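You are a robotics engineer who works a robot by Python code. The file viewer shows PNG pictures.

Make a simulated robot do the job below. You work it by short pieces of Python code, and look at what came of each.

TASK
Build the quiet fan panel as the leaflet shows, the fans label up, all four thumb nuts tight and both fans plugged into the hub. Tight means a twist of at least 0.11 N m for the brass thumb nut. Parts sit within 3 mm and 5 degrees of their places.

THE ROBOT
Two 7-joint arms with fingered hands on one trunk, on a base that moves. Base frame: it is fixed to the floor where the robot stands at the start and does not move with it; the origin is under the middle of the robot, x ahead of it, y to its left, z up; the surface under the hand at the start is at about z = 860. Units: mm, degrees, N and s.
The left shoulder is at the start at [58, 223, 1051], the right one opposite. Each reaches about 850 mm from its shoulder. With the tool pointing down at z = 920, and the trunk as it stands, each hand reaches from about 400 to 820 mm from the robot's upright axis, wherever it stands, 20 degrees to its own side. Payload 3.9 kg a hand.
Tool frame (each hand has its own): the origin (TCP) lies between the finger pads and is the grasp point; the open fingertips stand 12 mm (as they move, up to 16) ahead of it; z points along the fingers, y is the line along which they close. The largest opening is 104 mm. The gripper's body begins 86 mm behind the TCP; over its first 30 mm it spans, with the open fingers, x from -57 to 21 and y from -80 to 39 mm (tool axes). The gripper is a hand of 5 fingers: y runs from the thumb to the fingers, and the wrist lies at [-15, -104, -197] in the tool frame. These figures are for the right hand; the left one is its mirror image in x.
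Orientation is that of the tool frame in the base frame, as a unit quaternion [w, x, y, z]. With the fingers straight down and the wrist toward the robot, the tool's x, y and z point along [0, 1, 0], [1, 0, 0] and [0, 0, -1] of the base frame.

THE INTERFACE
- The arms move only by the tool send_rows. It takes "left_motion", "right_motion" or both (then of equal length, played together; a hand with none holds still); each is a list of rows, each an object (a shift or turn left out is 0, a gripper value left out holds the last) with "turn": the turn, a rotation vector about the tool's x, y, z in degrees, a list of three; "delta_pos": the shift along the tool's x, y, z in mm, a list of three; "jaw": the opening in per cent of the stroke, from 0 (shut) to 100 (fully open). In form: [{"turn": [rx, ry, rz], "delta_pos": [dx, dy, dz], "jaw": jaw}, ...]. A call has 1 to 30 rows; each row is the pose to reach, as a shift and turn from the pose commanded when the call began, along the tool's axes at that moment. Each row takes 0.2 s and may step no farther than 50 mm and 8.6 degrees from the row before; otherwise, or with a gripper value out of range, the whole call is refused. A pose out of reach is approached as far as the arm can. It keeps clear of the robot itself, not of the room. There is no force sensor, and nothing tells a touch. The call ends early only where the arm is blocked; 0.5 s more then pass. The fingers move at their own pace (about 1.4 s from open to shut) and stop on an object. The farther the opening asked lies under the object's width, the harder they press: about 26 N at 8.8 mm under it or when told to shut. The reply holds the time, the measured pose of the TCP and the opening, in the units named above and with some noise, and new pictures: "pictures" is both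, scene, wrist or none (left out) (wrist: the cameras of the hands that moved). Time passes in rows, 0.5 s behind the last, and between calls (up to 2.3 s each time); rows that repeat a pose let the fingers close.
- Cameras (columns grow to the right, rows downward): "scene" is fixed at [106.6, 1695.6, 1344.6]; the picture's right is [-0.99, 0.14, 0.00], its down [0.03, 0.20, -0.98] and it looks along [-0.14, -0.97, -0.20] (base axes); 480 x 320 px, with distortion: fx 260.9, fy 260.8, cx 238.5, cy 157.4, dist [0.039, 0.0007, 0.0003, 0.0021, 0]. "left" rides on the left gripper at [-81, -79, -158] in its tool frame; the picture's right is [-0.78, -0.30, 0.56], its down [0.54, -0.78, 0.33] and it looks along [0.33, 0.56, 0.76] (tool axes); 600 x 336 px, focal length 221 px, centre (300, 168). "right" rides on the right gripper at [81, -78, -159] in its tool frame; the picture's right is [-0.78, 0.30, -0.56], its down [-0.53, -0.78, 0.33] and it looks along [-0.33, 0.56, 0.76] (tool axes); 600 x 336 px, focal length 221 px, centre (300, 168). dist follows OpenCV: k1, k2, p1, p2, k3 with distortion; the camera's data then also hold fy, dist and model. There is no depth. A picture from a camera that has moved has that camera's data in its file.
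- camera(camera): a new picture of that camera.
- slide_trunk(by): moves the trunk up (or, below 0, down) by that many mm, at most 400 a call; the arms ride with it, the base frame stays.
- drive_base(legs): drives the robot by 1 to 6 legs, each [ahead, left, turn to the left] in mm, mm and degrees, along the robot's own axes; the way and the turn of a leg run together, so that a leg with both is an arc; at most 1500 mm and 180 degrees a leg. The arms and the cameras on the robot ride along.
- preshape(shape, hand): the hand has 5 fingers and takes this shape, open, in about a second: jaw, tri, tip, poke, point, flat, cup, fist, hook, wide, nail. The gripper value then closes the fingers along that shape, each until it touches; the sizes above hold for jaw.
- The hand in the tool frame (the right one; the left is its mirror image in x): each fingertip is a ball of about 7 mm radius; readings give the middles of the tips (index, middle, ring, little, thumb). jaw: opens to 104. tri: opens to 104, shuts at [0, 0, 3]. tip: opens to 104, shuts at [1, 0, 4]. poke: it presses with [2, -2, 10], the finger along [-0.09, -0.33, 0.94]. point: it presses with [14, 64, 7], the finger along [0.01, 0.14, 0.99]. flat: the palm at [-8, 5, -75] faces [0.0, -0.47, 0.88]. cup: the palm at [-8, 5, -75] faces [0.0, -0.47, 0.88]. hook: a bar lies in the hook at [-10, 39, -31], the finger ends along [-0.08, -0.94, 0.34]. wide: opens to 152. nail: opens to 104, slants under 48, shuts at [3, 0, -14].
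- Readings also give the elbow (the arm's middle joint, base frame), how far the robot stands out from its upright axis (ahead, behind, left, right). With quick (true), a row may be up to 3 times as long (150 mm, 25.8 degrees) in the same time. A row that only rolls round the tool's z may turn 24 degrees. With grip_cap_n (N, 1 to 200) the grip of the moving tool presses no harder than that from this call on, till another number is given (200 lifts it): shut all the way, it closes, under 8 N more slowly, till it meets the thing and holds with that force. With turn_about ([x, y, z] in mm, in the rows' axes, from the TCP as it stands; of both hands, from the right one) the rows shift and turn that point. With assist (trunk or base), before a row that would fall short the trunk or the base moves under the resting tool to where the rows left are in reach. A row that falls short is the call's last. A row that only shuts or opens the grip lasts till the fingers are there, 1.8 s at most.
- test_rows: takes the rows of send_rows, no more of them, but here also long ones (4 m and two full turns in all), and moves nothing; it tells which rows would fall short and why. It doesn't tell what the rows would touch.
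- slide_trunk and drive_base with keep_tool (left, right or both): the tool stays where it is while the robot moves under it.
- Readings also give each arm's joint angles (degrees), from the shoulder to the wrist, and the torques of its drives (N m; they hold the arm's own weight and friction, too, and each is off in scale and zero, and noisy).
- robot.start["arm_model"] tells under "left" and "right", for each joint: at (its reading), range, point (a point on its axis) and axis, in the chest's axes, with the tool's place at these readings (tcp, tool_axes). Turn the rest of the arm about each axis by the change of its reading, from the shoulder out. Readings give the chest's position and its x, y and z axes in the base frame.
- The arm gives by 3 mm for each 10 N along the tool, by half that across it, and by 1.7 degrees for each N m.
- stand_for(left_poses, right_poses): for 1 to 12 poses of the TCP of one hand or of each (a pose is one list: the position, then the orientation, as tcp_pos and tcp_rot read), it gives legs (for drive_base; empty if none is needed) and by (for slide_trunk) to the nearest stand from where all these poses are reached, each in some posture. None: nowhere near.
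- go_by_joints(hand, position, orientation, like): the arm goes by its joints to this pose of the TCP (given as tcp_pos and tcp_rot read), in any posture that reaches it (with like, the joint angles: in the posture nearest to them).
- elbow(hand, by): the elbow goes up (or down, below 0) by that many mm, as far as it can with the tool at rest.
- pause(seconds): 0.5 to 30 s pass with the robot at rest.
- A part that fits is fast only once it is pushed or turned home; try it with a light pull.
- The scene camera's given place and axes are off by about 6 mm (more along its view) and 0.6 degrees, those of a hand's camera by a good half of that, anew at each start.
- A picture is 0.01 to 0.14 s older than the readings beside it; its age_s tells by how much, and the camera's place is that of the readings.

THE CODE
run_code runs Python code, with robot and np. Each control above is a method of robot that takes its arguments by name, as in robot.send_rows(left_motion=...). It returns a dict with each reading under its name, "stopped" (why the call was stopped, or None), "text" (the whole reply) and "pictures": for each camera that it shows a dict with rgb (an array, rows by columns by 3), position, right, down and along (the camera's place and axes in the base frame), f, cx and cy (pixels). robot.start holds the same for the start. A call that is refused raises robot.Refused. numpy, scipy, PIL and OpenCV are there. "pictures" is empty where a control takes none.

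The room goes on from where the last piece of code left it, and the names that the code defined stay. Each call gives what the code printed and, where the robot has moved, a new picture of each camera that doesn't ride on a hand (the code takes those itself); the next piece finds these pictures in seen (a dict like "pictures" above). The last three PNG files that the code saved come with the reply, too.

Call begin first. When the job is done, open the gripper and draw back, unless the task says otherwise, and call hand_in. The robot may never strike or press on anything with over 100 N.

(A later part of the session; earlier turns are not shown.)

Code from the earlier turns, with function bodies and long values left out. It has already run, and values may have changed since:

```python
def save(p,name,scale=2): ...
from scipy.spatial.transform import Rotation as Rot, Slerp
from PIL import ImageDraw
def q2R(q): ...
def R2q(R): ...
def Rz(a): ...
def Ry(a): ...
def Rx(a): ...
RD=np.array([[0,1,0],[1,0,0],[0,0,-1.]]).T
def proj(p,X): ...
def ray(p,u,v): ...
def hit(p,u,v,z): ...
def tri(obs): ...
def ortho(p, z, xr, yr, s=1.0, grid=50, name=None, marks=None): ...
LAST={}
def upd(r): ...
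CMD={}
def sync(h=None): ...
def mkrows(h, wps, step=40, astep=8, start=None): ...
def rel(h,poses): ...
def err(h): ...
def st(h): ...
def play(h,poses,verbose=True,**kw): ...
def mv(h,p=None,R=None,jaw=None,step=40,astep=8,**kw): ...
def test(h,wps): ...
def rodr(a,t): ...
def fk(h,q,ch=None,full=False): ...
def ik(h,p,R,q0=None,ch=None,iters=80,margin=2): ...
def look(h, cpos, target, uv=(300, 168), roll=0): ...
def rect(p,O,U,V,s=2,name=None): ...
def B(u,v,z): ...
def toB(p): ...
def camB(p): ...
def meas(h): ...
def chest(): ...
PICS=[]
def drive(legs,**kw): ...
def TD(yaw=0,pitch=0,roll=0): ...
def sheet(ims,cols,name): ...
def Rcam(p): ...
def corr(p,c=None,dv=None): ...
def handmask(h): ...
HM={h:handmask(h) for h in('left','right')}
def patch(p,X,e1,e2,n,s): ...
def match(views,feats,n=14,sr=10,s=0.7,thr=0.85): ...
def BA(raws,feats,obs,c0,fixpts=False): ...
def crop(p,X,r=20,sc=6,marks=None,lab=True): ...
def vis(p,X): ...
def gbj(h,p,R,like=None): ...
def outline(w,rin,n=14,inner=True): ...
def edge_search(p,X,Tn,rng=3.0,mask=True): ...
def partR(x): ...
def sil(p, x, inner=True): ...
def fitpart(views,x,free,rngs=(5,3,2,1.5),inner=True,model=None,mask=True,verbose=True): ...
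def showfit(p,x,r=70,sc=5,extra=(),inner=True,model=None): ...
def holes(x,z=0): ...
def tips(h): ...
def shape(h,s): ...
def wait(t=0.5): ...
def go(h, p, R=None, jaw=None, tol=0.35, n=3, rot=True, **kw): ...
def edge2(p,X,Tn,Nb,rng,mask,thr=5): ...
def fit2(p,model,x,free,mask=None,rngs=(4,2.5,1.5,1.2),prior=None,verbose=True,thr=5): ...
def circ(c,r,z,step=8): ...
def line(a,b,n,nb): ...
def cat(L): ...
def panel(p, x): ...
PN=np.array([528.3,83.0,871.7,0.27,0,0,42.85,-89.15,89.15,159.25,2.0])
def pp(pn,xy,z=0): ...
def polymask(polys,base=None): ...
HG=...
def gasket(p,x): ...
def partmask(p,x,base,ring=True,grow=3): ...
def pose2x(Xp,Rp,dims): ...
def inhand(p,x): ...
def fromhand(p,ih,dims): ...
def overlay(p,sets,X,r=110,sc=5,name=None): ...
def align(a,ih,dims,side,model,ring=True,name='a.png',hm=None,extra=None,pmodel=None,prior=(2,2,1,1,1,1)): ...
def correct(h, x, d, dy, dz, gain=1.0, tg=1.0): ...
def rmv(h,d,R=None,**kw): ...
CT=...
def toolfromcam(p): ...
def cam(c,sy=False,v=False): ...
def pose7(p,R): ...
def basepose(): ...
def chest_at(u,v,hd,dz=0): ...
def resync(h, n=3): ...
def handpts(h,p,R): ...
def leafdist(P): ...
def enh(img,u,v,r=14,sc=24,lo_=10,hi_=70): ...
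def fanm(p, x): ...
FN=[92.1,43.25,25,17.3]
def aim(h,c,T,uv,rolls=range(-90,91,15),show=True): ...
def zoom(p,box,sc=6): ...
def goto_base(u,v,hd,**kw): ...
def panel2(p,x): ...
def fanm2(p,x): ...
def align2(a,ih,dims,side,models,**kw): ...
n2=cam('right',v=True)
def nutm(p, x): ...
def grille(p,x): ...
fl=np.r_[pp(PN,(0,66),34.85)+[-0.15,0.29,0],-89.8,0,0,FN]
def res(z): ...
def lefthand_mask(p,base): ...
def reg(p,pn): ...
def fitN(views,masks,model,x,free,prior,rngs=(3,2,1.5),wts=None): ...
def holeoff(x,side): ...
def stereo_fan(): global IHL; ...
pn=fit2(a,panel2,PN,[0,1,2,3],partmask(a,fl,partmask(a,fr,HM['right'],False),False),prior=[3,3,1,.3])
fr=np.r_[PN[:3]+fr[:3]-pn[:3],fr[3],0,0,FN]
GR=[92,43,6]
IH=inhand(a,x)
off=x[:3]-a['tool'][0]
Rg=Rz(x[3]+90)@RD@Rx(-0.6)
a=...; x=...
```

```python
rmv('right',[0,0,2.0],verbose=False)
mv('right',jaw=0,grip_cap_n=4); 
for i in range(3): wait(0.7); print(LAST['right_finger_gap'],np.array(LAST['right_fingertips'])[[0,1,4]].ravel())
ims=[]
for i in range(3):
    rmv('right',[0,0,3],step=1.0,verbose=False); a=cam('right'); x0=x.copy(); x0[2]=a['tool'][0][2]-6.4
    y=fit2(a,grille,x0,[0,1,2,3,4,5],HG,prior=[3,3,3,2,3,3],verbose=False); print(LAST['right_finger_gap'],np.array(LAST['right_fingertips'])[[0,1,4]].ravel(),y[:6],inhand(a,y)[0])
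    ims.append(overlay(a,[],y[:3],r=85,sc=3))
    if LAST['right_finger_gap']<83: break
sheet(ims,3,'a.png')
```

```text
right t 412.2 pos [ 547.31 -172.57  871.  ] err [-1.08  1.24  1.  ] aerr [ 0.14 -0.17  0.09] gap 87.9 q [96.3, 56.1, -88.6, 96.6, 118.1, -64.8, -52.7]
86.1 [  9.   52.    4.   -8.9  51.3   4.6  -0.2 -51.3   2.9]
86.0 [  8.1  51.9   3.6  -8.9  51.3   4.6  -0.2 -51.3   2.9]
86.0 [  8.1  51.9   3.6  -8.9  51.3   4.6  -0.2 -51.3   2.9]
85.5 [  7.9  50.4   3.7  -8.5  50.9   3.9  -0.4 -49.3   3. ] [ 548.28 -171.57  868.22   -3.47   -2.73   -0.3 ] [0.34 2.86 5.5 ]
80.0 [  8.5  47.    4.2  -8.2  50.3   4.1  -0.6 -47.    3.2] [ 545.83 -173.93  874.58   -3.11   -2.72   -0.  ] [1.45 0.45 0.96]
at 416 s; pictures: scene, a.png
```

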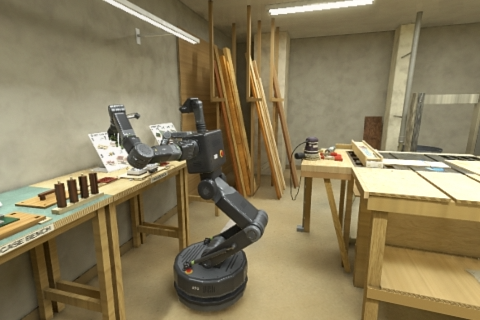

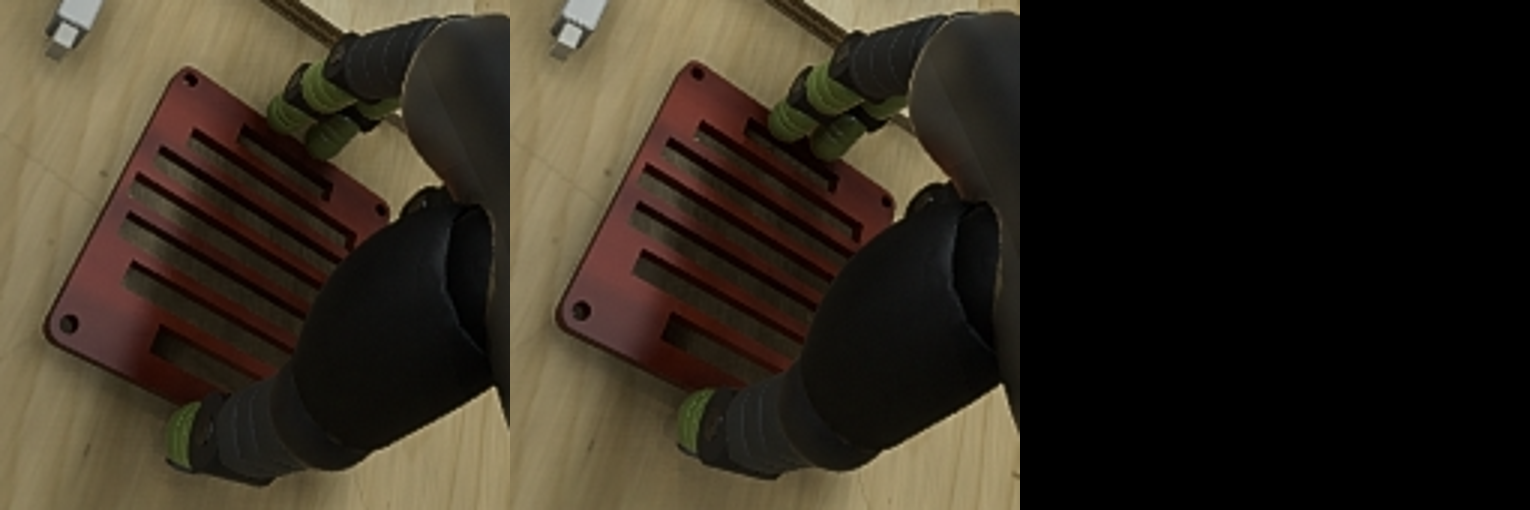

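```python
rmv('right',[0,0,4],jaw=100); wait(1); rmv('right',[0,0,60],step=15)
a=cam('right'); gx=fit2(a,grille,[548.5,-172.5,865.5,-3.3,0,0]+GR,[0,1,2,3],prior=[3,3,1,2])
mv('right',[500,-200,1000],TD(45))
mv('left',[540,60,1060],TD(0))
o=aim('right',[540,-110,1065],[540,60,1065],(120,150),rolls=range(-150,151,15))
for k in o[:5]:
    P=handpts('right',k[2],k[3]); Q=handpts('left',*CMD['left']); print(k[1],np.linalg.norm(P[:,None]-Q[None],axis=2).min().round(),leafdist(P).min())
```

```text
right t 417.1 pos [ 547.91 -173.39  879.1 ] err [-0.47  0.42 -0.9 ] aerr [-0.11 -0.1   0.09] gap 83.8 q [97.1, 56.1, -88.1, 96.7, 118.2, -65.9, -51.9]
right t 420.1 pos [ 547.46 -173.6   939.9 ] err [-0.93  0.21 -0.1 ] aerr [-0.11 -0.1   0.09] gap 96.3 q [103.9, 55.4, -86.3, 95.5, 121.5, -72.0, -48.4]
fit [ 550.39 -168.53  865.88   -3.45    0.      0.     92.     43.      6.  ] n 68 med 0.07 sd [0.09 0.1  0.25 0.1 ]
right t 422.9 pos [ 498.01 -200.3  1001.  ] err [-1.99 -0.3   1.  ] aerr [ 0.17 -0.38 -0.21] gap 96.3 q [116.6, 69.8, -87.2, 119.5, 101.0, -67.3, 7.7]
left t 426.4 pos [ 540.13   59.11 1059.5 ] err [ 0.13 -0.89 -0.5 ] aerr [ 0.1  -0.06  0.09] gap 96.8 q [114.6, 24.5, -74.4, 106.8, 73.8, -101.5, 77.9]
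67 -15 [ 657.95   37.38 1015.44] [ 66.  30. -50.  85. 133. -28. -34.] minz 930 elbow [ 366. -354.  929.]
67 0 [641.1   37.38 986.6 ] [ 68.  35. -58.  89. 130. -23. -16.] minz 902 elbow [ 359. -376.  941.]
70 -30 [ 666.76   37.38 1047.65] [ 65.  26. -44.  81. 134. -33. -51.] minz 966 elbow [ 373. -334.  924.]
70 15 [617.37  37.38 963.1 ] [ 71.  39. -68.  94. 128. -20.   3.] minz 886 elbow [ 353. -396.  961.]
75 -45 [ 666.93   37.38 1081.05] [ 66.  23. -39.  79. 136. -38. -66.] minz 1009 elbow [ 381. -319.  924.]
-15 73.0 98.18241709191366
0 79.0 85.0070865897629
-30 58.0 108.26294907622267
15 76.0 82.87007286205258
-45 41.0 111.9549065292839
at 427 s; pictures: scene
```

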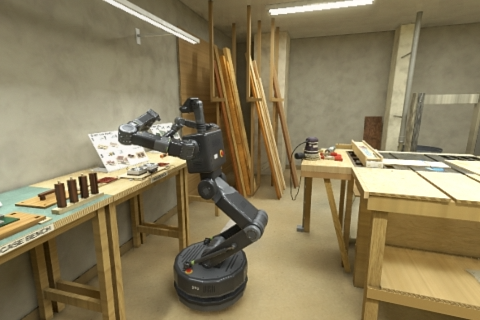

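```python
pR,RR=np.array([560,-130,1080.]),TD(45)
cpos=pR+RR@CT['right'][0]; cR=RR@CT['right'][1]
for uv in [(170,70),(130,80),(230,50)]:
    d=cR@np.array([(uv[0]-300)/221.3,(uv[1]-168)/221.3,1]); d/=np.linalg.norm(d)
    X=cpos+d*170; z=np.array([0,0,-1.]);z-=d*(z@d);z/=np.linalg.norm(z)
    for rot in (-60,-30,0,30,60):
        R=np.stack([d,np.cross(z,d),z],1)@Rx(rot); q,e=ik('left',X,R); P=handpts('right',pR,RR);Q=handpts('left',X,R)
        print(uv,rot,X.round(),d,q.round(),round(e,1),np.linalg.norm(P[:,None]-Q[None],axis=2).min().round(),fk('left',q,full=True)[2][3].round())
```

```text
(170, 70) -60 [ 483.  -22. 1110.] [ 0.21  0.62 -0.76] [ 101.   18.  -85.  142.    2. -110.  136.] 0.1 83.0 [ 426.  328. 1094.]
(170, 70) -30 [ 483.  -22. 1110.] [ 0.21  0.62 -0.76] [ 96.  34. -63. 136.  40. -75. 118.] 0.0 51.0 [ 390.  413. 1075.]
(170, 70) 0 [ 483.  -22. 1110.] [ 0.21  0.62 -0.76] [ 94.  34. -55. 116.  84. -65.  81.] 0.0 53.0 [ 388.  415. 1068.]
(170, 70) 30 [ 483.  -22. 1110.] [ 0.21  0.62 -0.76] [ 95.  23. -54.  88. 113. -83.  55.] 0.0 25.0 [ 417.  357. 1072.]
(170, 70) 60 [ 483.  -22. 1110.] [ 0.21  0.62 -0.76] [ 100.    7.  -59.   55.  130. -108.   38.] 0.1 17.0 [ 436.  264. 1094.]
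(130, 80) -60 [ 462.  -26. 1103.] [ 0.09  0.59 -0.8 ] [ 130.   10. -101.  140.   29. -113.  170.] 22.1 101.0 [ 387.  279. 1245.]
(130, 80) -30 [ 462.  -26. 1103.] [ 0.09  0.59 -0.8 ] [102.  27. -70. 142.  33. -92. 135.] 0.1 71.0 [ 408.  376. 1100.]
(130, 80) 0 [ 462.  -26. 1103.] [ 0.09  0.59 -0.8 ] [ 95.  36. -56. 127.  71. -67. 104.] 0.0 67.0 [ 384.  422. 1069.]
(130, 80) 30 [ 462.  -26. 1103.] [ 0.09  0.59 -0.8 ] [ 91.  29. -52. 103. 106. -73.  70.] 0.0 45.0 [ 403.  388. 1052.]
(130, 80) 60 [ 462.  -26. 1103.] [ 0.09  0.59 -0.8 ] [ 92.  15. -54.  74. 127. -95.  51.] 0.0 26.0 [ 430.  313. 1054.]
(230, 50) -60 [ 517.  -18. 1129.] [ 0.41  0.64 -0.65] [ 92.  32. -71. 138.   6. -76. 117.] 0.0 63.0 [ 395.  403. 1048.]
(230, 50) -30 [ 517.  -18. 1129.] [ 0.41  0.64 -0.65] [ 96.  37. -58. 123.  59. -59.  86.] 0.0 34.0 [ 381.  427. 1073.]
(230, 50) 0 [ 517.  -18. 1129.] [ 0.41  0.64 -0.65] [100.  28. -55.  97.  98. -73.  53.] 0.0 34.0 [ 406.  382. 1094.]
(230, 50) 30 [ 517.  -18. 1129.] [ 0.41  0.64 -0.65] [106.  12. -59.  63. 117. -98.  34.] 0.0 22.0 [ 429.  295. 1130.]
(230, 50) 60 [ 517.  -18. 1129.] [ 0.41  0.64 -0.65] [ 122.   -3. -107.   34.  162. -113.   10.] 25.8 17.0 [ 410.  208. 1200.]
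at 427 s; pictures: none, as the robot has not moved
```

```python
d=cR@np.array([(130-300)/221.3,(80-168)/221.3,1]); d/=np.linalg.norm(d)
X=cpos+d*175; z=np.array([0,0,-1.]);z-=d*(z@d);z/=np.linalg.norm(z); R=np.stack([d,np.cross(z,d),z],1)@Rx(-10)
mv('left',X+[0,80,0],R); mv('right',pR+[0,-60,0],RR); mv('right',pR,step=20); mv('left',X,step=20)
ims=[]
def sideview(lbl):
    a=cam('right'); tp,tR=cam('left')['tool']
    im=rect(a,tp+tR@np.array([-4,-85,-55.]),tR@np.array([0,170.,0]),tR@np.array([0,0,80.]),4.5); dr=ImageDraw.Draw(im)
    dr.text((4,4),lbl+' %s'%LAST['left_finger_gap'],fill=(255,0,0))
    for t in LAST['left_fingertips']: dr.ellipse([(t[1]+85)*4.5-2,(t[2]+55)*4.5-2,(t[1]+85)*4.5+2,(t[2]+55)*4.5+2],fill=(255,0,0))
    ims.append(im); print(lbl,LAST['left_finger_gap'],LAST['left_fingertips'])
for s,j in [('tri',88),('tip',88),('nail',88),('wide',60),('nail',44),('nail',20)]:
    if LAST['left_shape']!=s: upd(robot.preshape(shape=s,hand='left'))
    mv('left',jaw=j,verbose=False); wait(1); sideview(s)
sheet(ims,2,'a.png')
```

```text
left t 430.7 pos [ 463.45   57.44 1099.6 ] err [0.79 0.66 0.28] aerr [ 0.32 -0.07  0.05] gap 96.8 q [94.1, 54.6, -55.9, 137.4, 69.1, -61.4, 105.2]
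right t 432.3 pos [ 558.17 -190.89 1079.8 ] err [-1.83 -0.89 -0.2 ] aerr [ 0.21 -0.15  0.11] gap 96.3 q [120.2, 56.9, -83.7, 100.0, 106.0, -75.0, 2.4]
right t 433.8 pos [ 559.53 -129.68 1079.4 ] err [-0.47  0.32 -0.6 ] aerr [ 0.03 -0.47 -0.21] gap 96.3 q [119.9, 49.6, -83.4, 101.4, 102.5, -73.1, 11.2]
left t 435.5 pos [ 463.81  -22.38 1099.4 ] err [1.16 0.84 0.08] aerr [ 0.32 -0.07  0.05] gap 96.8 q [96.2, 36.5, -61.2, 134.3, 56.2, -70.5, 116.4]
tri 91.6 [[-9.2, 53.2, 3.8], [9.2, 52.0, 3.8], [25.4, -6.7, -55.0], [35.8, -8.5, -62.4], [-0.1, -54.3, 2.8]]
tip 93.5 [[-0.6, 53.4, 4.2], [8.8, -3.0, -46.5], [25.4, -6.7, -55.0], [35.8, -8.5, -62.4], [-0.2, -53.7, 2.7]]
nail 89.8 [[-0.6, 51.8, 4.2], [9.0, -3.6, -47.3], [24.8, -7.7, -56.3], [36.0, -8.2, -62.3], [0.0, -53.7, 3.4]]
wide 92.8 [[-5.9, 48.8, 6.6], [11.1, 52.6, 3.7], [27.7, 53.2, 0.2], [43.0, 52.8, -17.0], [0.3, -52.7, 3.3]]
nail 44.6 [[-0.9, 29.5, -13.6], [9.2, -3.8, -46.7], [25.0, -7.6, -55.8], [37.5, -7.6, -61.7], [-1.4, -30.3, -13.5]]
nail 21.3 [[-3.0, 18.1, -14.0], [9.2, -3.8, -46.7], [25.7, -7.4, -54.7], [35.9, -8.1, -61.2], [-1.9, -19.0, -15.2]]
at 468 s; pictures: scene, a.png
```

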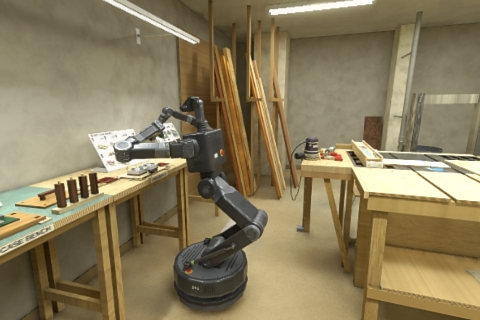

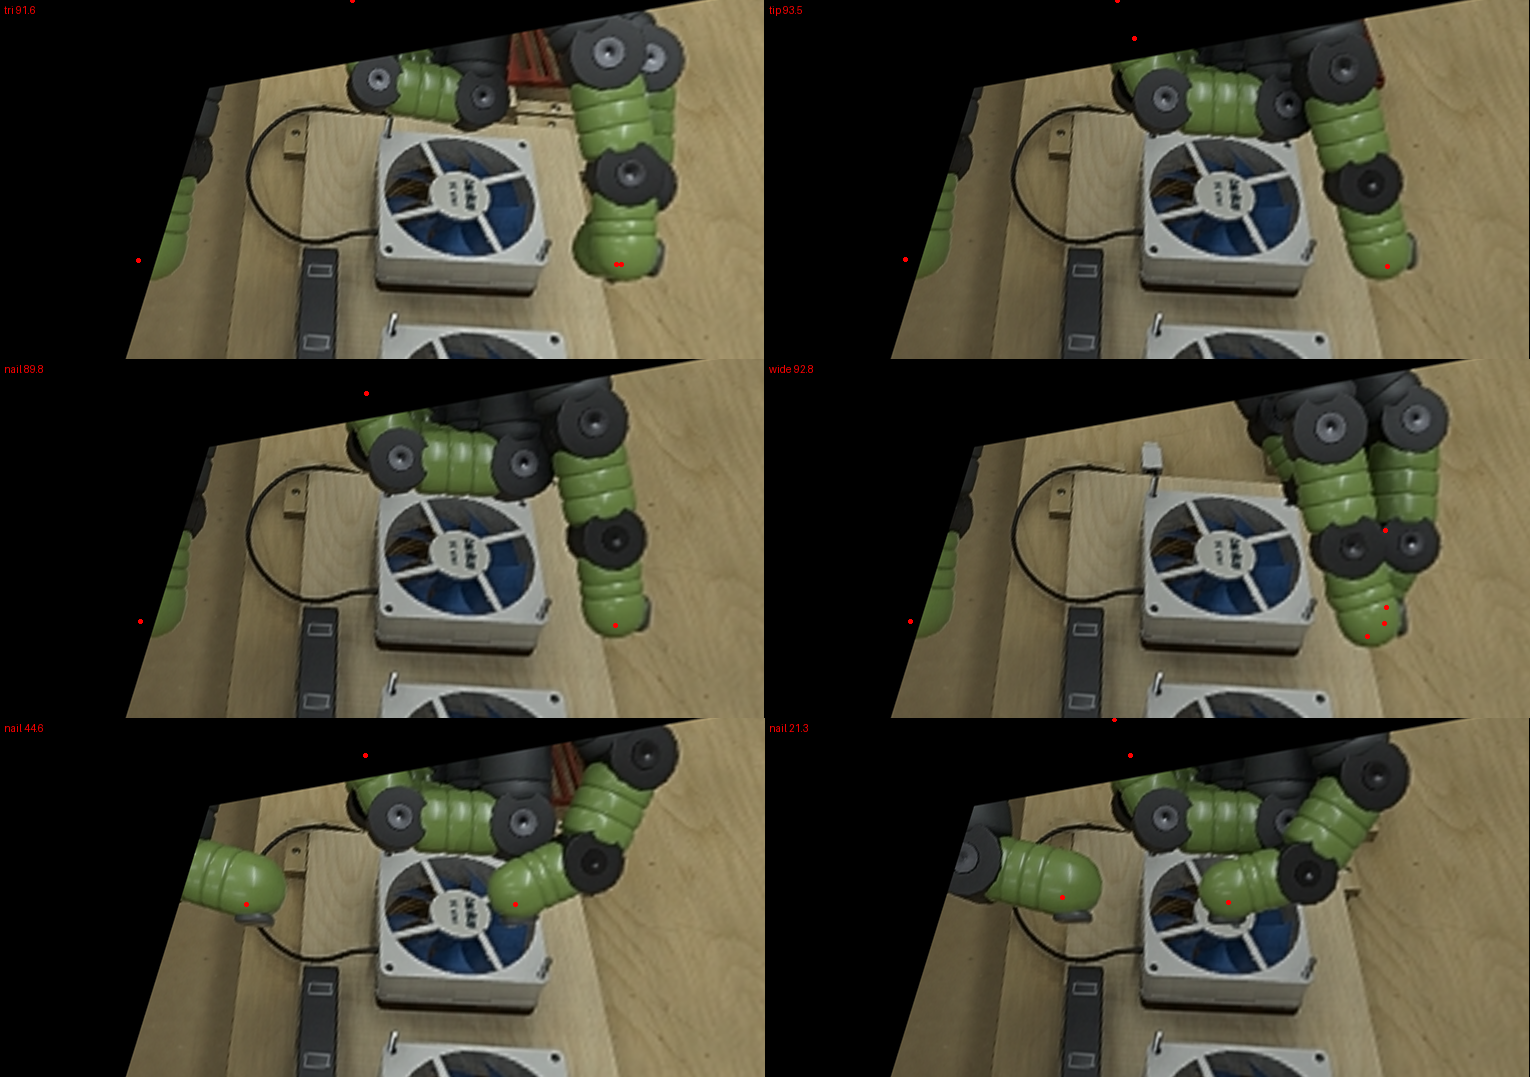

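```python
mv('left',CMD['left'][0]+[0,120,0]); upd(robot.preshape(shape='tri',hand='left')); mv('left',[480,380,1100],TD(-30))
T3=np.array([[8.4,52,3.7],[-8.9,51.3,4.35],[0,-51.5,2.9]])
n=np.cross(T3[0]-T3[2],T3[1]-T3[2]); n/=np.linalg.norm(n); n*=np.sign(n[2])
RLV=Rot.align_vectors([[0,0,1.]],[n])[0].as_matrix(); print(np.degrees(Rot.from_matrix(RLV).as_rotvec()),(T3@(RD@RLV).T)[:,2])
Rg=Rz(gx[3]+90)@RD@RLV
mv('right',[550,-168.5,930],Rg,jaw=100,grip_cap_n=200); resync('right',2)
mv('right',[550,-168.5,890],jaw=94,step=15); wait(0.5)
a=cam('right',v=True); x=fit2(a,grille,gx,[0,1,2,3],prior=[3,3,1,2]); off=x[:3]-a['tool'][0]; print(off,LAST['right_finger_gap'])
rmv('right',[off[0],off[1],off[2]+8],step=5)
for i in range(4):
    rmv('right',[0,0,-1.5],verbose=False); a=cam('right'); x=fit2(a,grille,x,[0,1,2,3],HG,prior=[3,3,3,2],verbose=False)
    print(CMD['right'][0][2],'tool above grille top',(a['tool'][0]-x[:3]),np.array(LAST['right_fingertips'])[[0,1,4]].ravel())
```

```text
left t 471.8 pos [ 463.14   97.13 1099.3 ] err [ 0.49  0.35 -0.02] aerr [ 0.18 -0.1   0.05] gap 21.3 q [89.5, 63.5, -52.5, 137.7, 75.5, -56.4, 97.1]
left t 476.3 pos [ 481.15  379.61 1100.4 ] err [ 1.15 -0.39  0.4 ] aerr [0.   0.   0.06] gap 103.0 q [96.1, 75.1, -45.2, 105.5, 100.6, -95.0, 4.0]
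[-0.62 -2.18  0.  ] [-3.45 -3.45 -3.45]
right t 478.3 pos [ 550.32 -168.85  928.7 ] err [ 0.32 -0.35 -1.3 ] aerr [ 0.14 -0.47 -0.04] gap 96.3 q [97.9, 55.8, -82.7, 97.4, 116.8, -69.3, -48.5]
resync [-0.34 -0.03 -0.91] [ 0.05 -0.44 -0.03]
right t 482.8 pos [ 549.56 -168.65  891.  ] err [-0.44 -0.15  1.  ] aerr [ 0.05  0.19 -0.01] gap 97.0 q [93.4, 55.9, -83.4, 97.8, 114.6, -65.8, -50.3]
pic 142 tool [ 550.58 -167.3   889.86] -cmd [ 0.58  1.2  -0.14] [ 0.02  0.26 -0.11]
fit [ 548.99 -166.55  864.88   -3.67    0.      0.     92.     43.      6.  ] n 57 med 0.074 sd [0.08 0.12 0.25 0.11]
[ -1.59   0.75 -24.98] 97.0
right t 484.6 pos [ 548.43 -169.06  872.5 ] err [ 0.03 -1.31 -0.52] aerr [ 0.05  0.19 -0.01] gap 97.0 q [91.4, 56.1, -83.7, 98.2, 113.5, -64.1, -51.0]
871.5244662050944 tool above grille top [-0.42 -0.27  6.74] [  8.7  55.7   4.2  -7.8  56.1   3.7  -0.3 -56.2   2.6]
870.0244662050944 tool above grille top [-0.36 -0.14  5.65] [  8.7  55.7   4.2  -7.8  56.1   3.7  -0.3 -56.2   2.6]
868.5244662050944 tool above grille top [-0.29  0.02  5.47] [  8.7  55.7   4.2  -7.8  56.1   3.7   0.  -57.3   3.2]
867.0244662050944 tool above grille top [-0.53  0.58  4.84] [  8.7  55.7   4.2  -9.2  55.9   3.2   0.1 -57.4   1.5]
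at 487 s; pictures: scene
```

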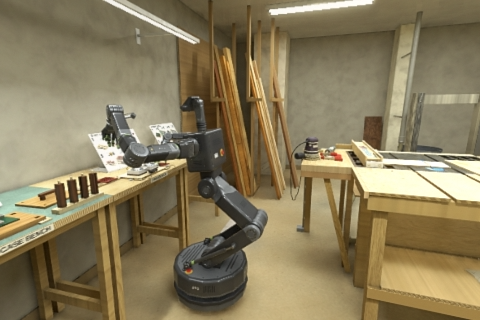

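```python
rmv('right',[0,0,1.5],verbose=False)
mv('right',jaw=83); wait(1.0); print(LAST['right_finger_gap'],np.array(LAST['right_fingertips'])[[0,1,4]].ravel())
ims=[]
for i in range(4):
    rmv('right',[0,0,3],step=1.0,verbose=False); a=cam('right'); x0=x.copy(); x0[2]=a['tool'][0][2]-5.6
    y=fit2(a,grille,x0,[0,1,2,3,4,5],HG,prior=[3,3,3,2,3,3],verbose=False); print(LAST['right_finger_gap'],np.array(LAST['right_fingertips'])[[0,1,4]].ravel(),y[:6],inhand(a,y)[0])
    ims.append(overlay(a,[],y[:3],r=85,sc=4))
    if LAST['right_finger_gap']<83: break
sheet(ims,2,'a.png')
```

```text
right t 487.9 pos [ 548.11 -166.23  871.3 ] err [-0.3   1.52  2.78] aerr [ 0.17  0.21 -0.12] gap 89.9 q [91.0, 56.0, -83.6, 98.2, 113.3, -63.7, -51.1]
89.3 [  8.3  52.2   3.7  -9.4  52.4   3.8   0.2 -51.4   2.8]
87.8 [  8.3  51.2   3.7  -9.4  52.4   3.8  -0.6 -49.4   2.9] [ 548.99 -165.17  866.15   -3.46   -0.84   -0.37] [0.03 1.73 5.57]
84.6 [  7.3  48.1   4.9  -8.8  48.8   4.6   0.1 -47.2   4.4] [ 548.64 -165.82  865.27   -3.22   -0.5    -0.57] [0.28 3.1  9.85]
84.1 [  8.1  49.3   4.5  -8.8  48.8   4.6  -0.2 -49.    2.9] [ 548.07 -164.3   865.8    -3.24   -1.24   -0.43] [ 0.54  2.46 10.81]
83.5 [  7.9  50.5   3.7  -9.5  50.5   4.    0.5 -50.4   2.7] [ 548.97 -165.84  867.38   -3.4    -1.43   -0.52] [ 0.37  2.81 13.5 ]
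at 493 s; pictures: scene, a.png
```

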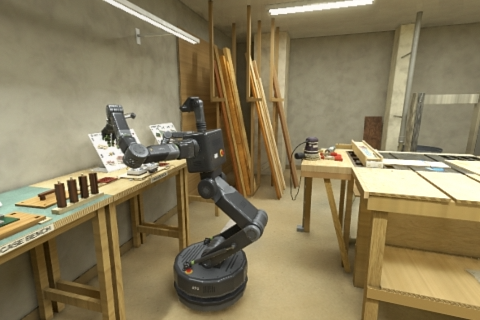

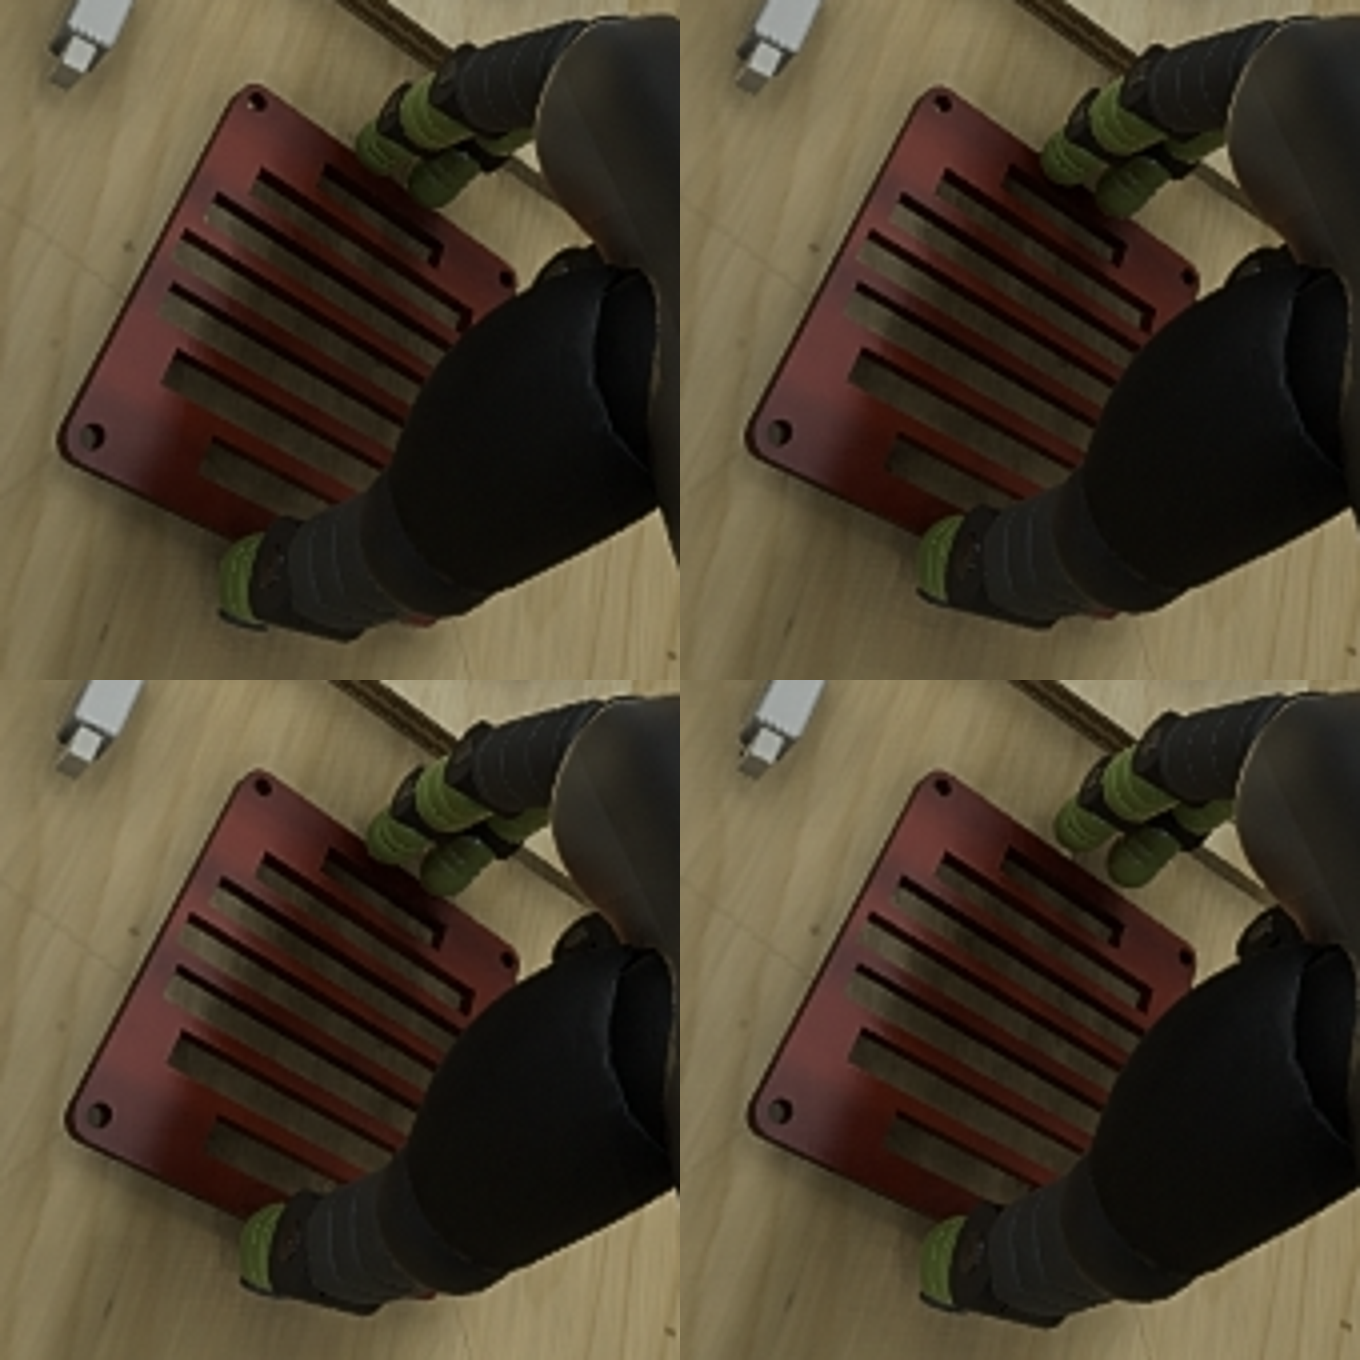

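```python
rmv('right',[0,0,4],jaw=96); rmv('right',[-40,-40,60],step=20)
a=cam('right',v=True); gx=fit2(a,grille,[549,-166.5,865.5,-3.4,0,0]+GR,[0,1,2,3],prior=[3,3,1,2])
im=ortho(a,859.7,(360,620),(-340,-60),4,grid=20,name='a.png')
```

```text
right t 493.9 pos [ 547.2  -168.31  884.  ] err [-1.2  -0.56 -0.52] aerr [ 0.03  0.3  -0.01] gap 93.1 q [94.5, 56.3, -85.1, 98.6, 114.9, -64.6, -50.3]
right t 495.5 pos [ 508.11 -208.72  946.4 ] err [-0.29 -0.96  1.88] aerr [ 0.07  0.08 -0.01] gap 94.2 q [99.1, 65.3, -80.2, 104.8, 119.5, -72.9, -48.6]
pic 151 tool [ 508.52 -208.47  944.84] -cmd [ 0.11 -0.71  0.32] [ 0.01  0.14 -0.11]
fit [ 549.53 -164.79  863.93   -3.06    0.      0.     92.     43.      6.  ] n 64 med 0.077 sd [0.17 0.2  0.42 0.14]
at 496 s; pictures: scene, a.png
```

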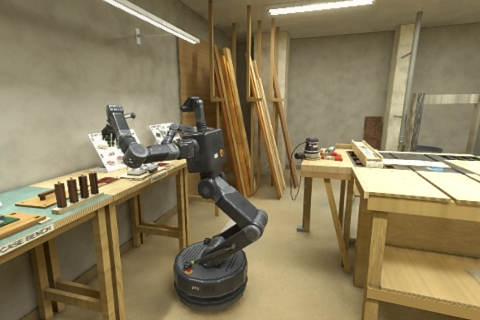

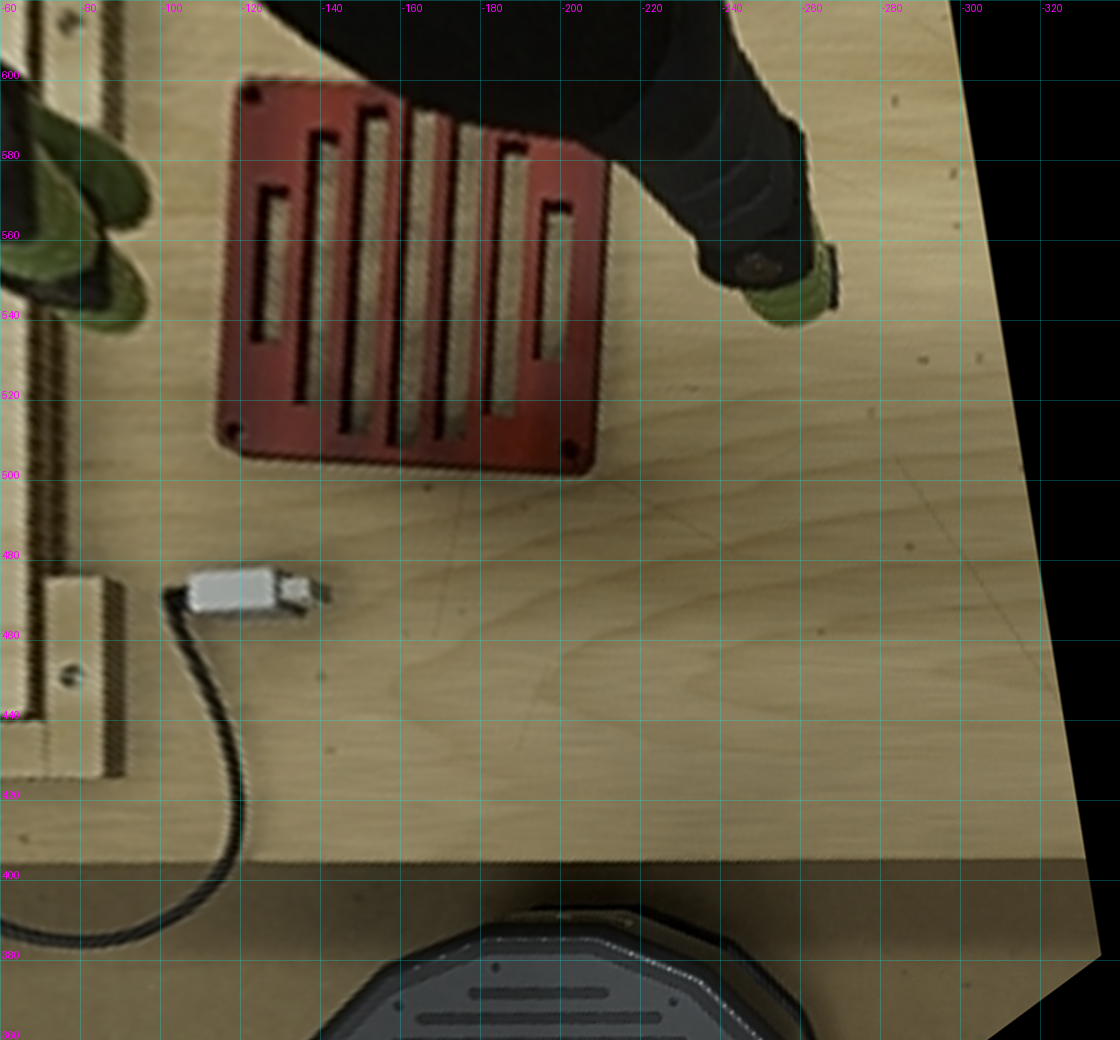

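```python
Rg=Rz(-3.3+90)@RD@RLV; Rg0=Rz(90.3)@RD@RLV
print(test('right',[([549,-166,875],Rg,None),([545,-245,871],Rg0,None),([417,-245,871],Rg0,None),([386,-245,862],TD(90.3),None)]))
mv('right',[548.5,-166.3,890],Rg,jaw=98,step=20); wait(0.5)
a=cam('right',v=True); x=fit2(a,grille,gx,[0,1,2,3],prior=[3,3,1,2]); off=x[:3]-a['tool'][0]; print(off,LAST['right_finger_gap'])
rmv('right',[off[0],off[1],off[2]+6.0],step=5)
mv('right',jaw=85); wait(1.0); print(LAST['right_finger_gap'])
zs=CMD['right'][0][2]
mv('right',[545,-245,zs],Rg0,step=6)
mv('right',[448,-245,zs],step=6)
a=cam('right',v=True); x=fit2(a,grille,list(a['tool'][0]+[0,0,-6])+[0.3,0,0]+GR,[0,1,2,3],HG,prior=[3,3,1,2]); print(inhand(a,x)[0])
overlay(a,[(grille(a,x)[0][fit2.ok],(0,255,255))],x[:3],name='a.png')
```

```text
every row is in reach
right fingertips at the last pose, as now bent (base frame): [[262.0, -330.0, 859.0], [278.0, -337.0, 859.0], [266.0, -402.0, 919.0], [276.0, -408.0, 925.0], [222.0, -436.0, 861.0]]
right t 496.9 pos [ 547.11 -166.7   890.7 ] err [-1.39 -0.4   0.7 ] aerr [-0.1   0.18 -0.08] gap 94.8 q [94.8, 55.9, -85.3, 98.2, 115.3, -65.2, -50.1]
pic 152 tool [ 548.52 -166.44  890.47] -cmd [ 0.02 -0.14  0.47] [-0.06  0.02 -0.13]
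fit [ 549.39 -164.81  865.37   -3.04    0.      0.     92.     43.      6.  ] n 57 med 0.043 sd [0.08 0.12 0.24 0.1 ]
[  0.88   1.63 -25.1 ] 94.8
right t 500.3 pos [ 548.8  -165.58  871.4 ] err [-0.58 -0.91  0.5 ] aerr [ 0.03  0.09 -0.19] gap 94.8 q [92.7, 55.5, -85.6, 97.9, 114.2, -63.4, -51.1]
right t 501.4 pos [ 548.93 -165.63  871.4 ] err [-0.45 -0.96  0.5 ] aerr [ 0.03  0.09 -0.19] gap 87.3 q [92.7, 55.5, -85.6, 97.8, 114.2, -63.4, -51.1]
87.3
right t 505.8 pos [ 543.59 -244.81  872.  ] err [-1.41  0.19  1.1 ] aerr [ 0.27  0.26 -0.  ] gap 87.5 q [89.8, 62.4, -81.8, 91.9, 119.8, -72.5, -66.2]
right t 510.4 pos [ 447.83 -245.54  872.1 ] err [-0.17 -0.54  1.2 ] aerr [ 0.11  0.46 -0.01] gap 86.4 q [89.4, 77.2, -83.0, 114.2, 119.0, -67.1, -60.3]
pic 153 tool [ 447.8  -245.21  871.75] -cmd [-0.2  -0.21  0.85] [0.04 0.26 0.02]
fit [ 447.79 -244.73  864.91   -0.97    0.      0.     92.     43.      6.  ] n 25 med 0.086 sd [0.18 0.17 0.32 0.21]
[0.23 0.4  6.84]
at 510 s; pictures: scene, a.png
```

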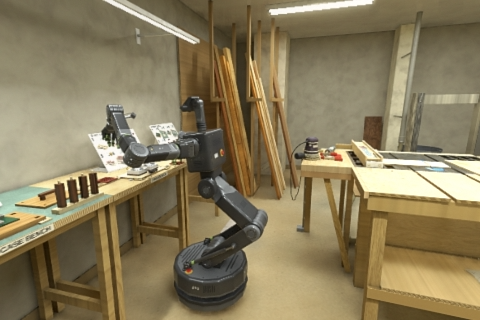

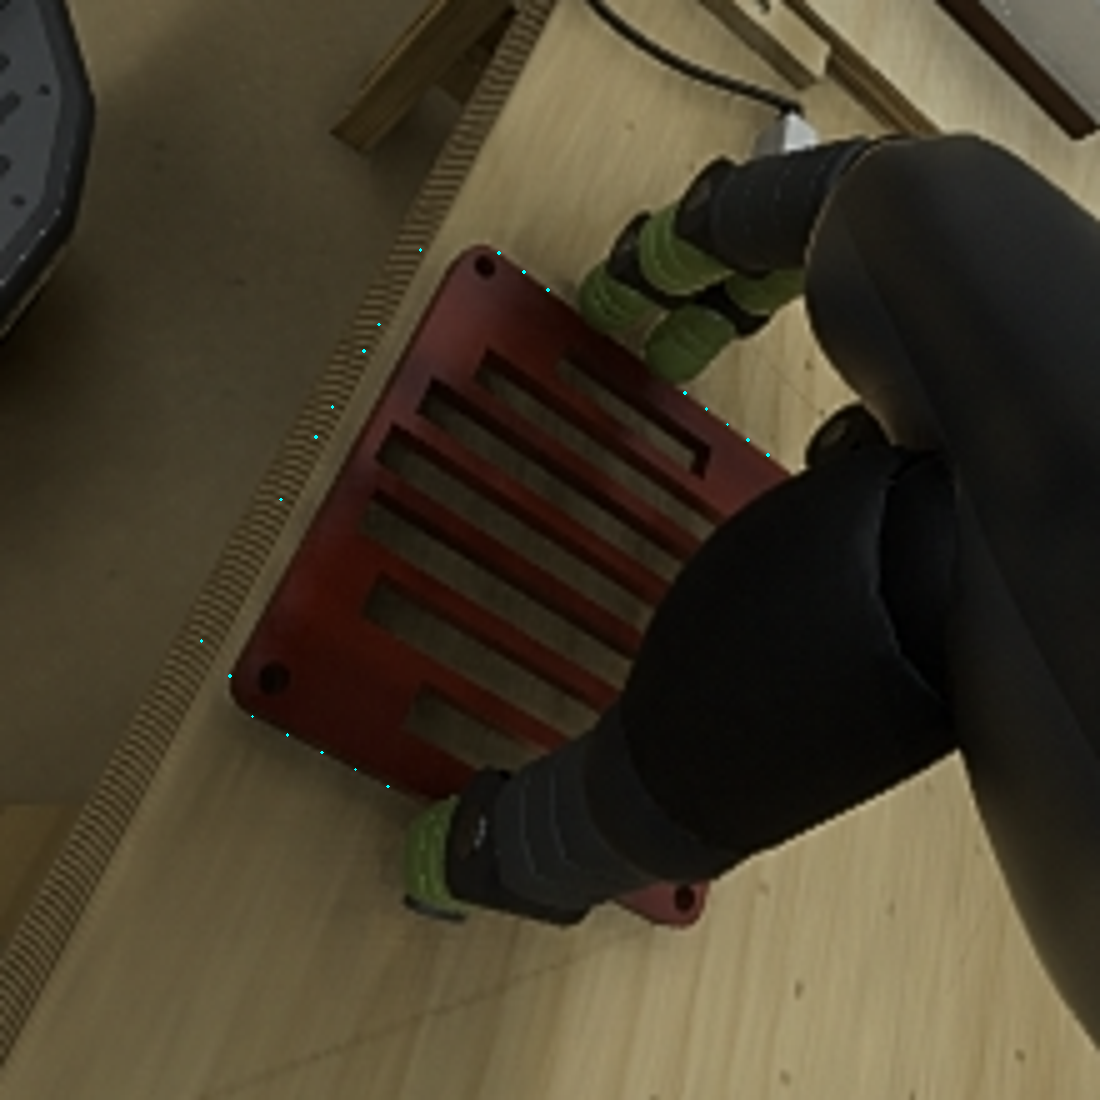

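```python
def red(p):
    q=dict(p); im=p['rgb'].astype(float); r=np.clip((im[...,0]-im[...,1]*1.12)*3+60,0,255); q['rgb']=np.repeat(r[...,None],3,2); return q
def grille2(p,x):
    # slots along the part's x; x[7]=pitch, x[9]=slot width
    R=partR(x); P,N=outline(x[6],0,inner=False); L=[(np.c_[P,0*P[:,0]],np.c_[-N[:,1],N[:,0],0*N[:,0]],-np.c_[N,0*N[:,0]])]
    for k,hl in zip(range(-3,4),(14,28,35,37,35,28,14)):
        for sg in(-1,1): L.append(line((-hl,k*x[7]+sg*x[9]/2,0),(hl,k*x[7]+sg*x[9]/2,0),max(3,hl//5),(0,sg,0)))
    for s in((-1,1),(1,-1),(1,1),(-1,-1)): L.append(circ(np.array(s)*41.25,2.5,0,45))
    X,T,N=cat(L); return X@R.T+x[:3],T@R.T,N@R.T
ims=[]
for p,x0 in [(n2,[550.2,-170.6,865.6,-2.85]),(PICS[118],[549.5,-172,866,-2.7]),(PICS[152],[549.4,-164.8,865.4,-3])]:
    y=fit2(red(p),grille2,x0+[0,0,92,11.7,6,7.3],[0,1,2,3,7,9],rngs=(2.5,2,1.5),prior=[3,3,2,2,1,1]); ims.append(overlay(p,[(grille2(p,y)[0][fit2.ok],(0,255,255))],y[:3],r=85,sc=4))
G2=list(y[6:])
x=fit2(red(a),grille2,[455.5,-245,865,0,0,0]+G2,[0,1,2,3],HG,prior=[4,3,1,2]); ims.append(overlay(a,[(grille2(a,x)[0][fit2.ok],(0,255,255))],x[:3],r=85,sc=4)); print(inhand(a,x)[0])
sheet(ims,2,'a.png')
```

```text
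fit [ 548.44 -170.55  865.5    -2.83    0.      0.     92.     11.51    6.      7.52] n 158 med 0.114 sd [0.14 0.04 0.3  0.08 0.03 0.09]
fit [ 548.95 -172.74  867.13   -2.76    0.      0.     92.     11.54    6.      6.81] n 154 med 0.157 sd [0.09 0.1  0.33 0.09 0.04 0.11]
fit [ 547.85 -165.89  866.97   -3.1     0.      0.     92.     11.52    6.      6.81] n 116 med 0.111 sd [0.1  0.15 0.32 0.09 0.03 0.11]
fit [ 452.19 -245.91  866.25   -1.15    0.      0.     92.     11.52    6.      6.81] n 90 med 0.156 sd [0.1  0.15 0.27 0.11]
[-4.2  -0.79  5.64]
at 510 s; pictures: a.png
```

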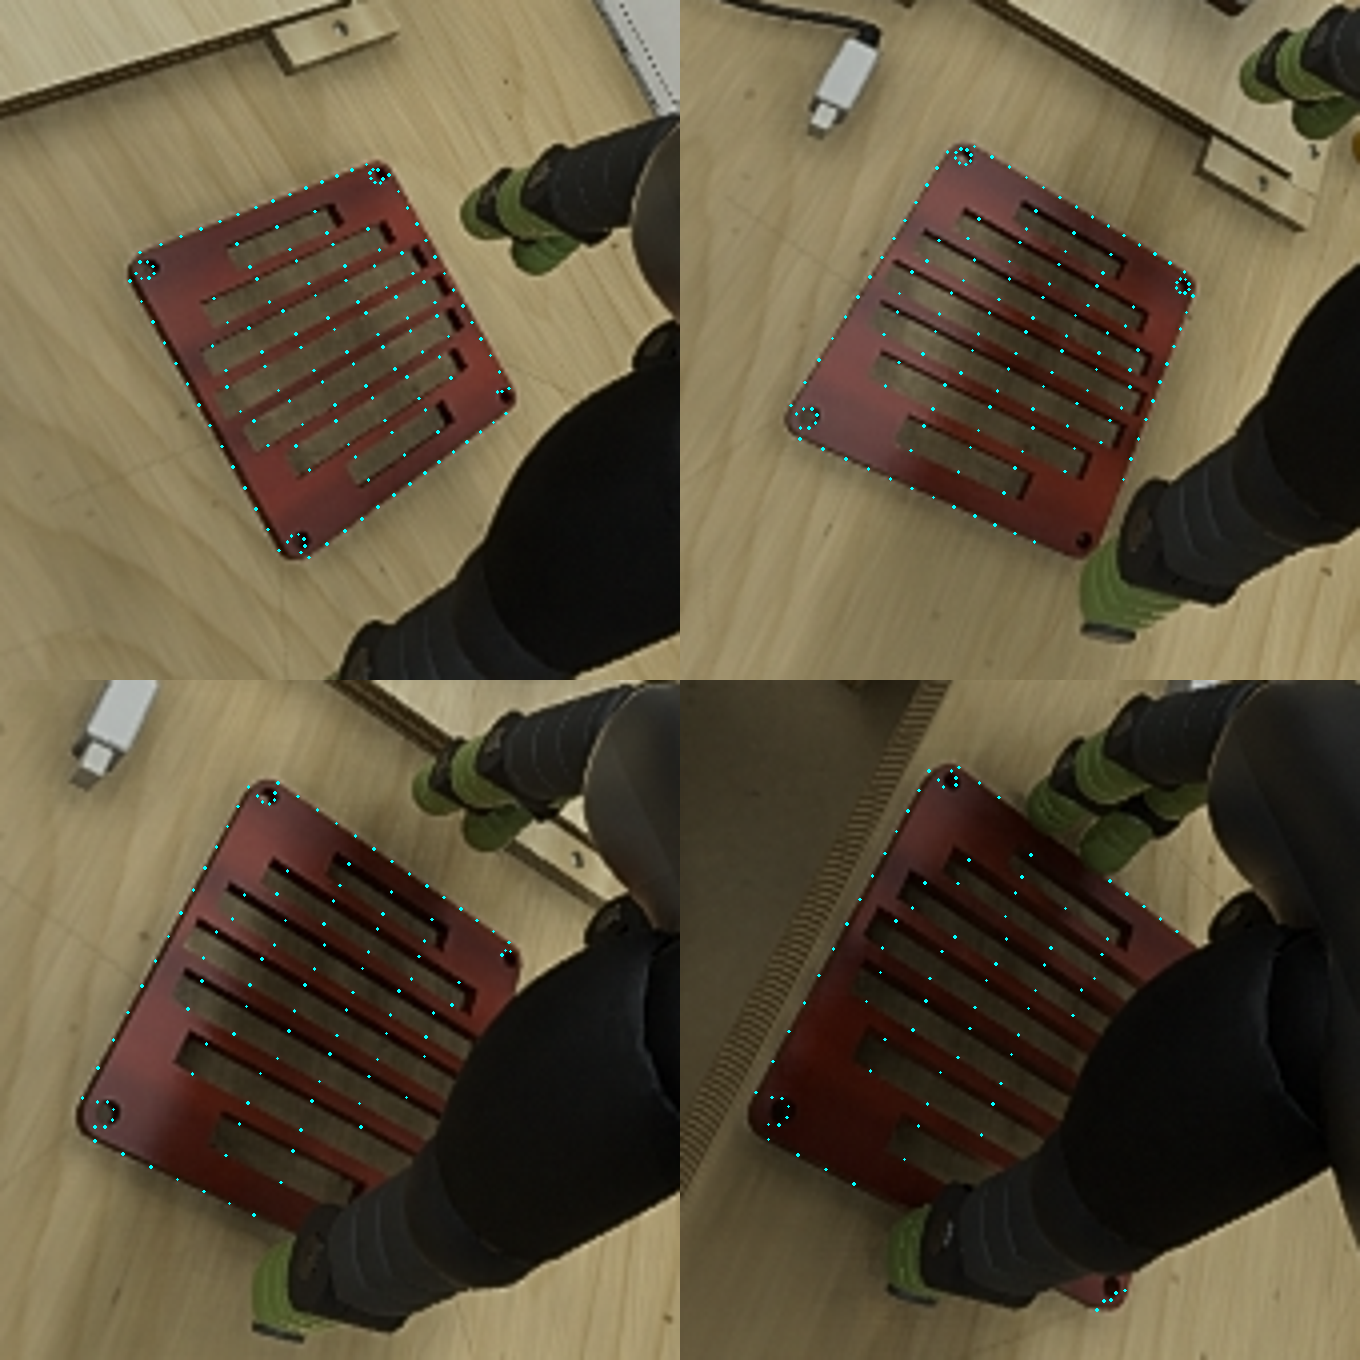

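```python
x=fit2(a,grille,[453.5,-245,865.5,-1,0,0]+GR,[0,1,2,3],HG,prior=[3,3,1,2]); ih=inhand(a,x)
for tgt in (432,418.5):
    rmv('right',[tgt-x[0],0,0],step=4)
    a=cam('right',v=True); x=fit2(a,grille,fromhand(a,ih,GR),[0,1,2,3],HG,prior=[3,3,1,2]); ih=inhand(a,x); print(ih[0])
overlay(a,[(grille(a,x)[0][fit2.ok],(0,255,255)),(line((405,-330,859.7),(405,-150,859.7),30,(0,0,0))[0],(255,0,0))],x[:3],name='a.png')
```

```text
fit [ 453.94 -244.8   864.81   -1.04    0.      0.     92.     43.      6.  ] n 48 med 0.075 sd [0.09 0.15 0.29 0.11]
right t 512.2 pos [ 425.56 -243.68  872.4 ] err [-0.5   1.32  1.5 ] aerr [ 0.16  0.24 -0.01] gap 86.4 q [88.7, 80.6, -82.6, 118.6, 118.8, -66.2, -59.4]
pic 154 tool [ 427.62 -244.46  871.31] -cmd [1.56 0.54 0.42] [ 0.14  0.24 -0.08]
fit [ 434.78 -243.95  864.26   -1.07    0.1    -0.02   92.     43.      6.  ] n 45 med 0.079 sd [0.1  0.11 0.26 0.11]
[-6.92  0.38  7.3 ]
right t 513.6 pos [ 409.07 -244.53  872.7 ] err [-0.71  0.47  1.8 ] aerr [ 0.16  0.24 -0.01] gap 84.7 q [88.1, 83.2, -82.3, 121.9, 118.7, -65.5, -59.0]
pic 155 tool [ 408.98 -243.72  872.43] -cmd [-0.8   1.28  1.53] [ 0.22  0.18 -0.03]
fit [ 416.21 -243.25  865.39   -1.32    0.18   -0.08   92.     43.      6.  ] n 45 med 0.064 sd [0.1  0.13 0.28 0.11]
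[-6.99  0.33  7.29]
at 514 s; pictures: scene, a.png
```

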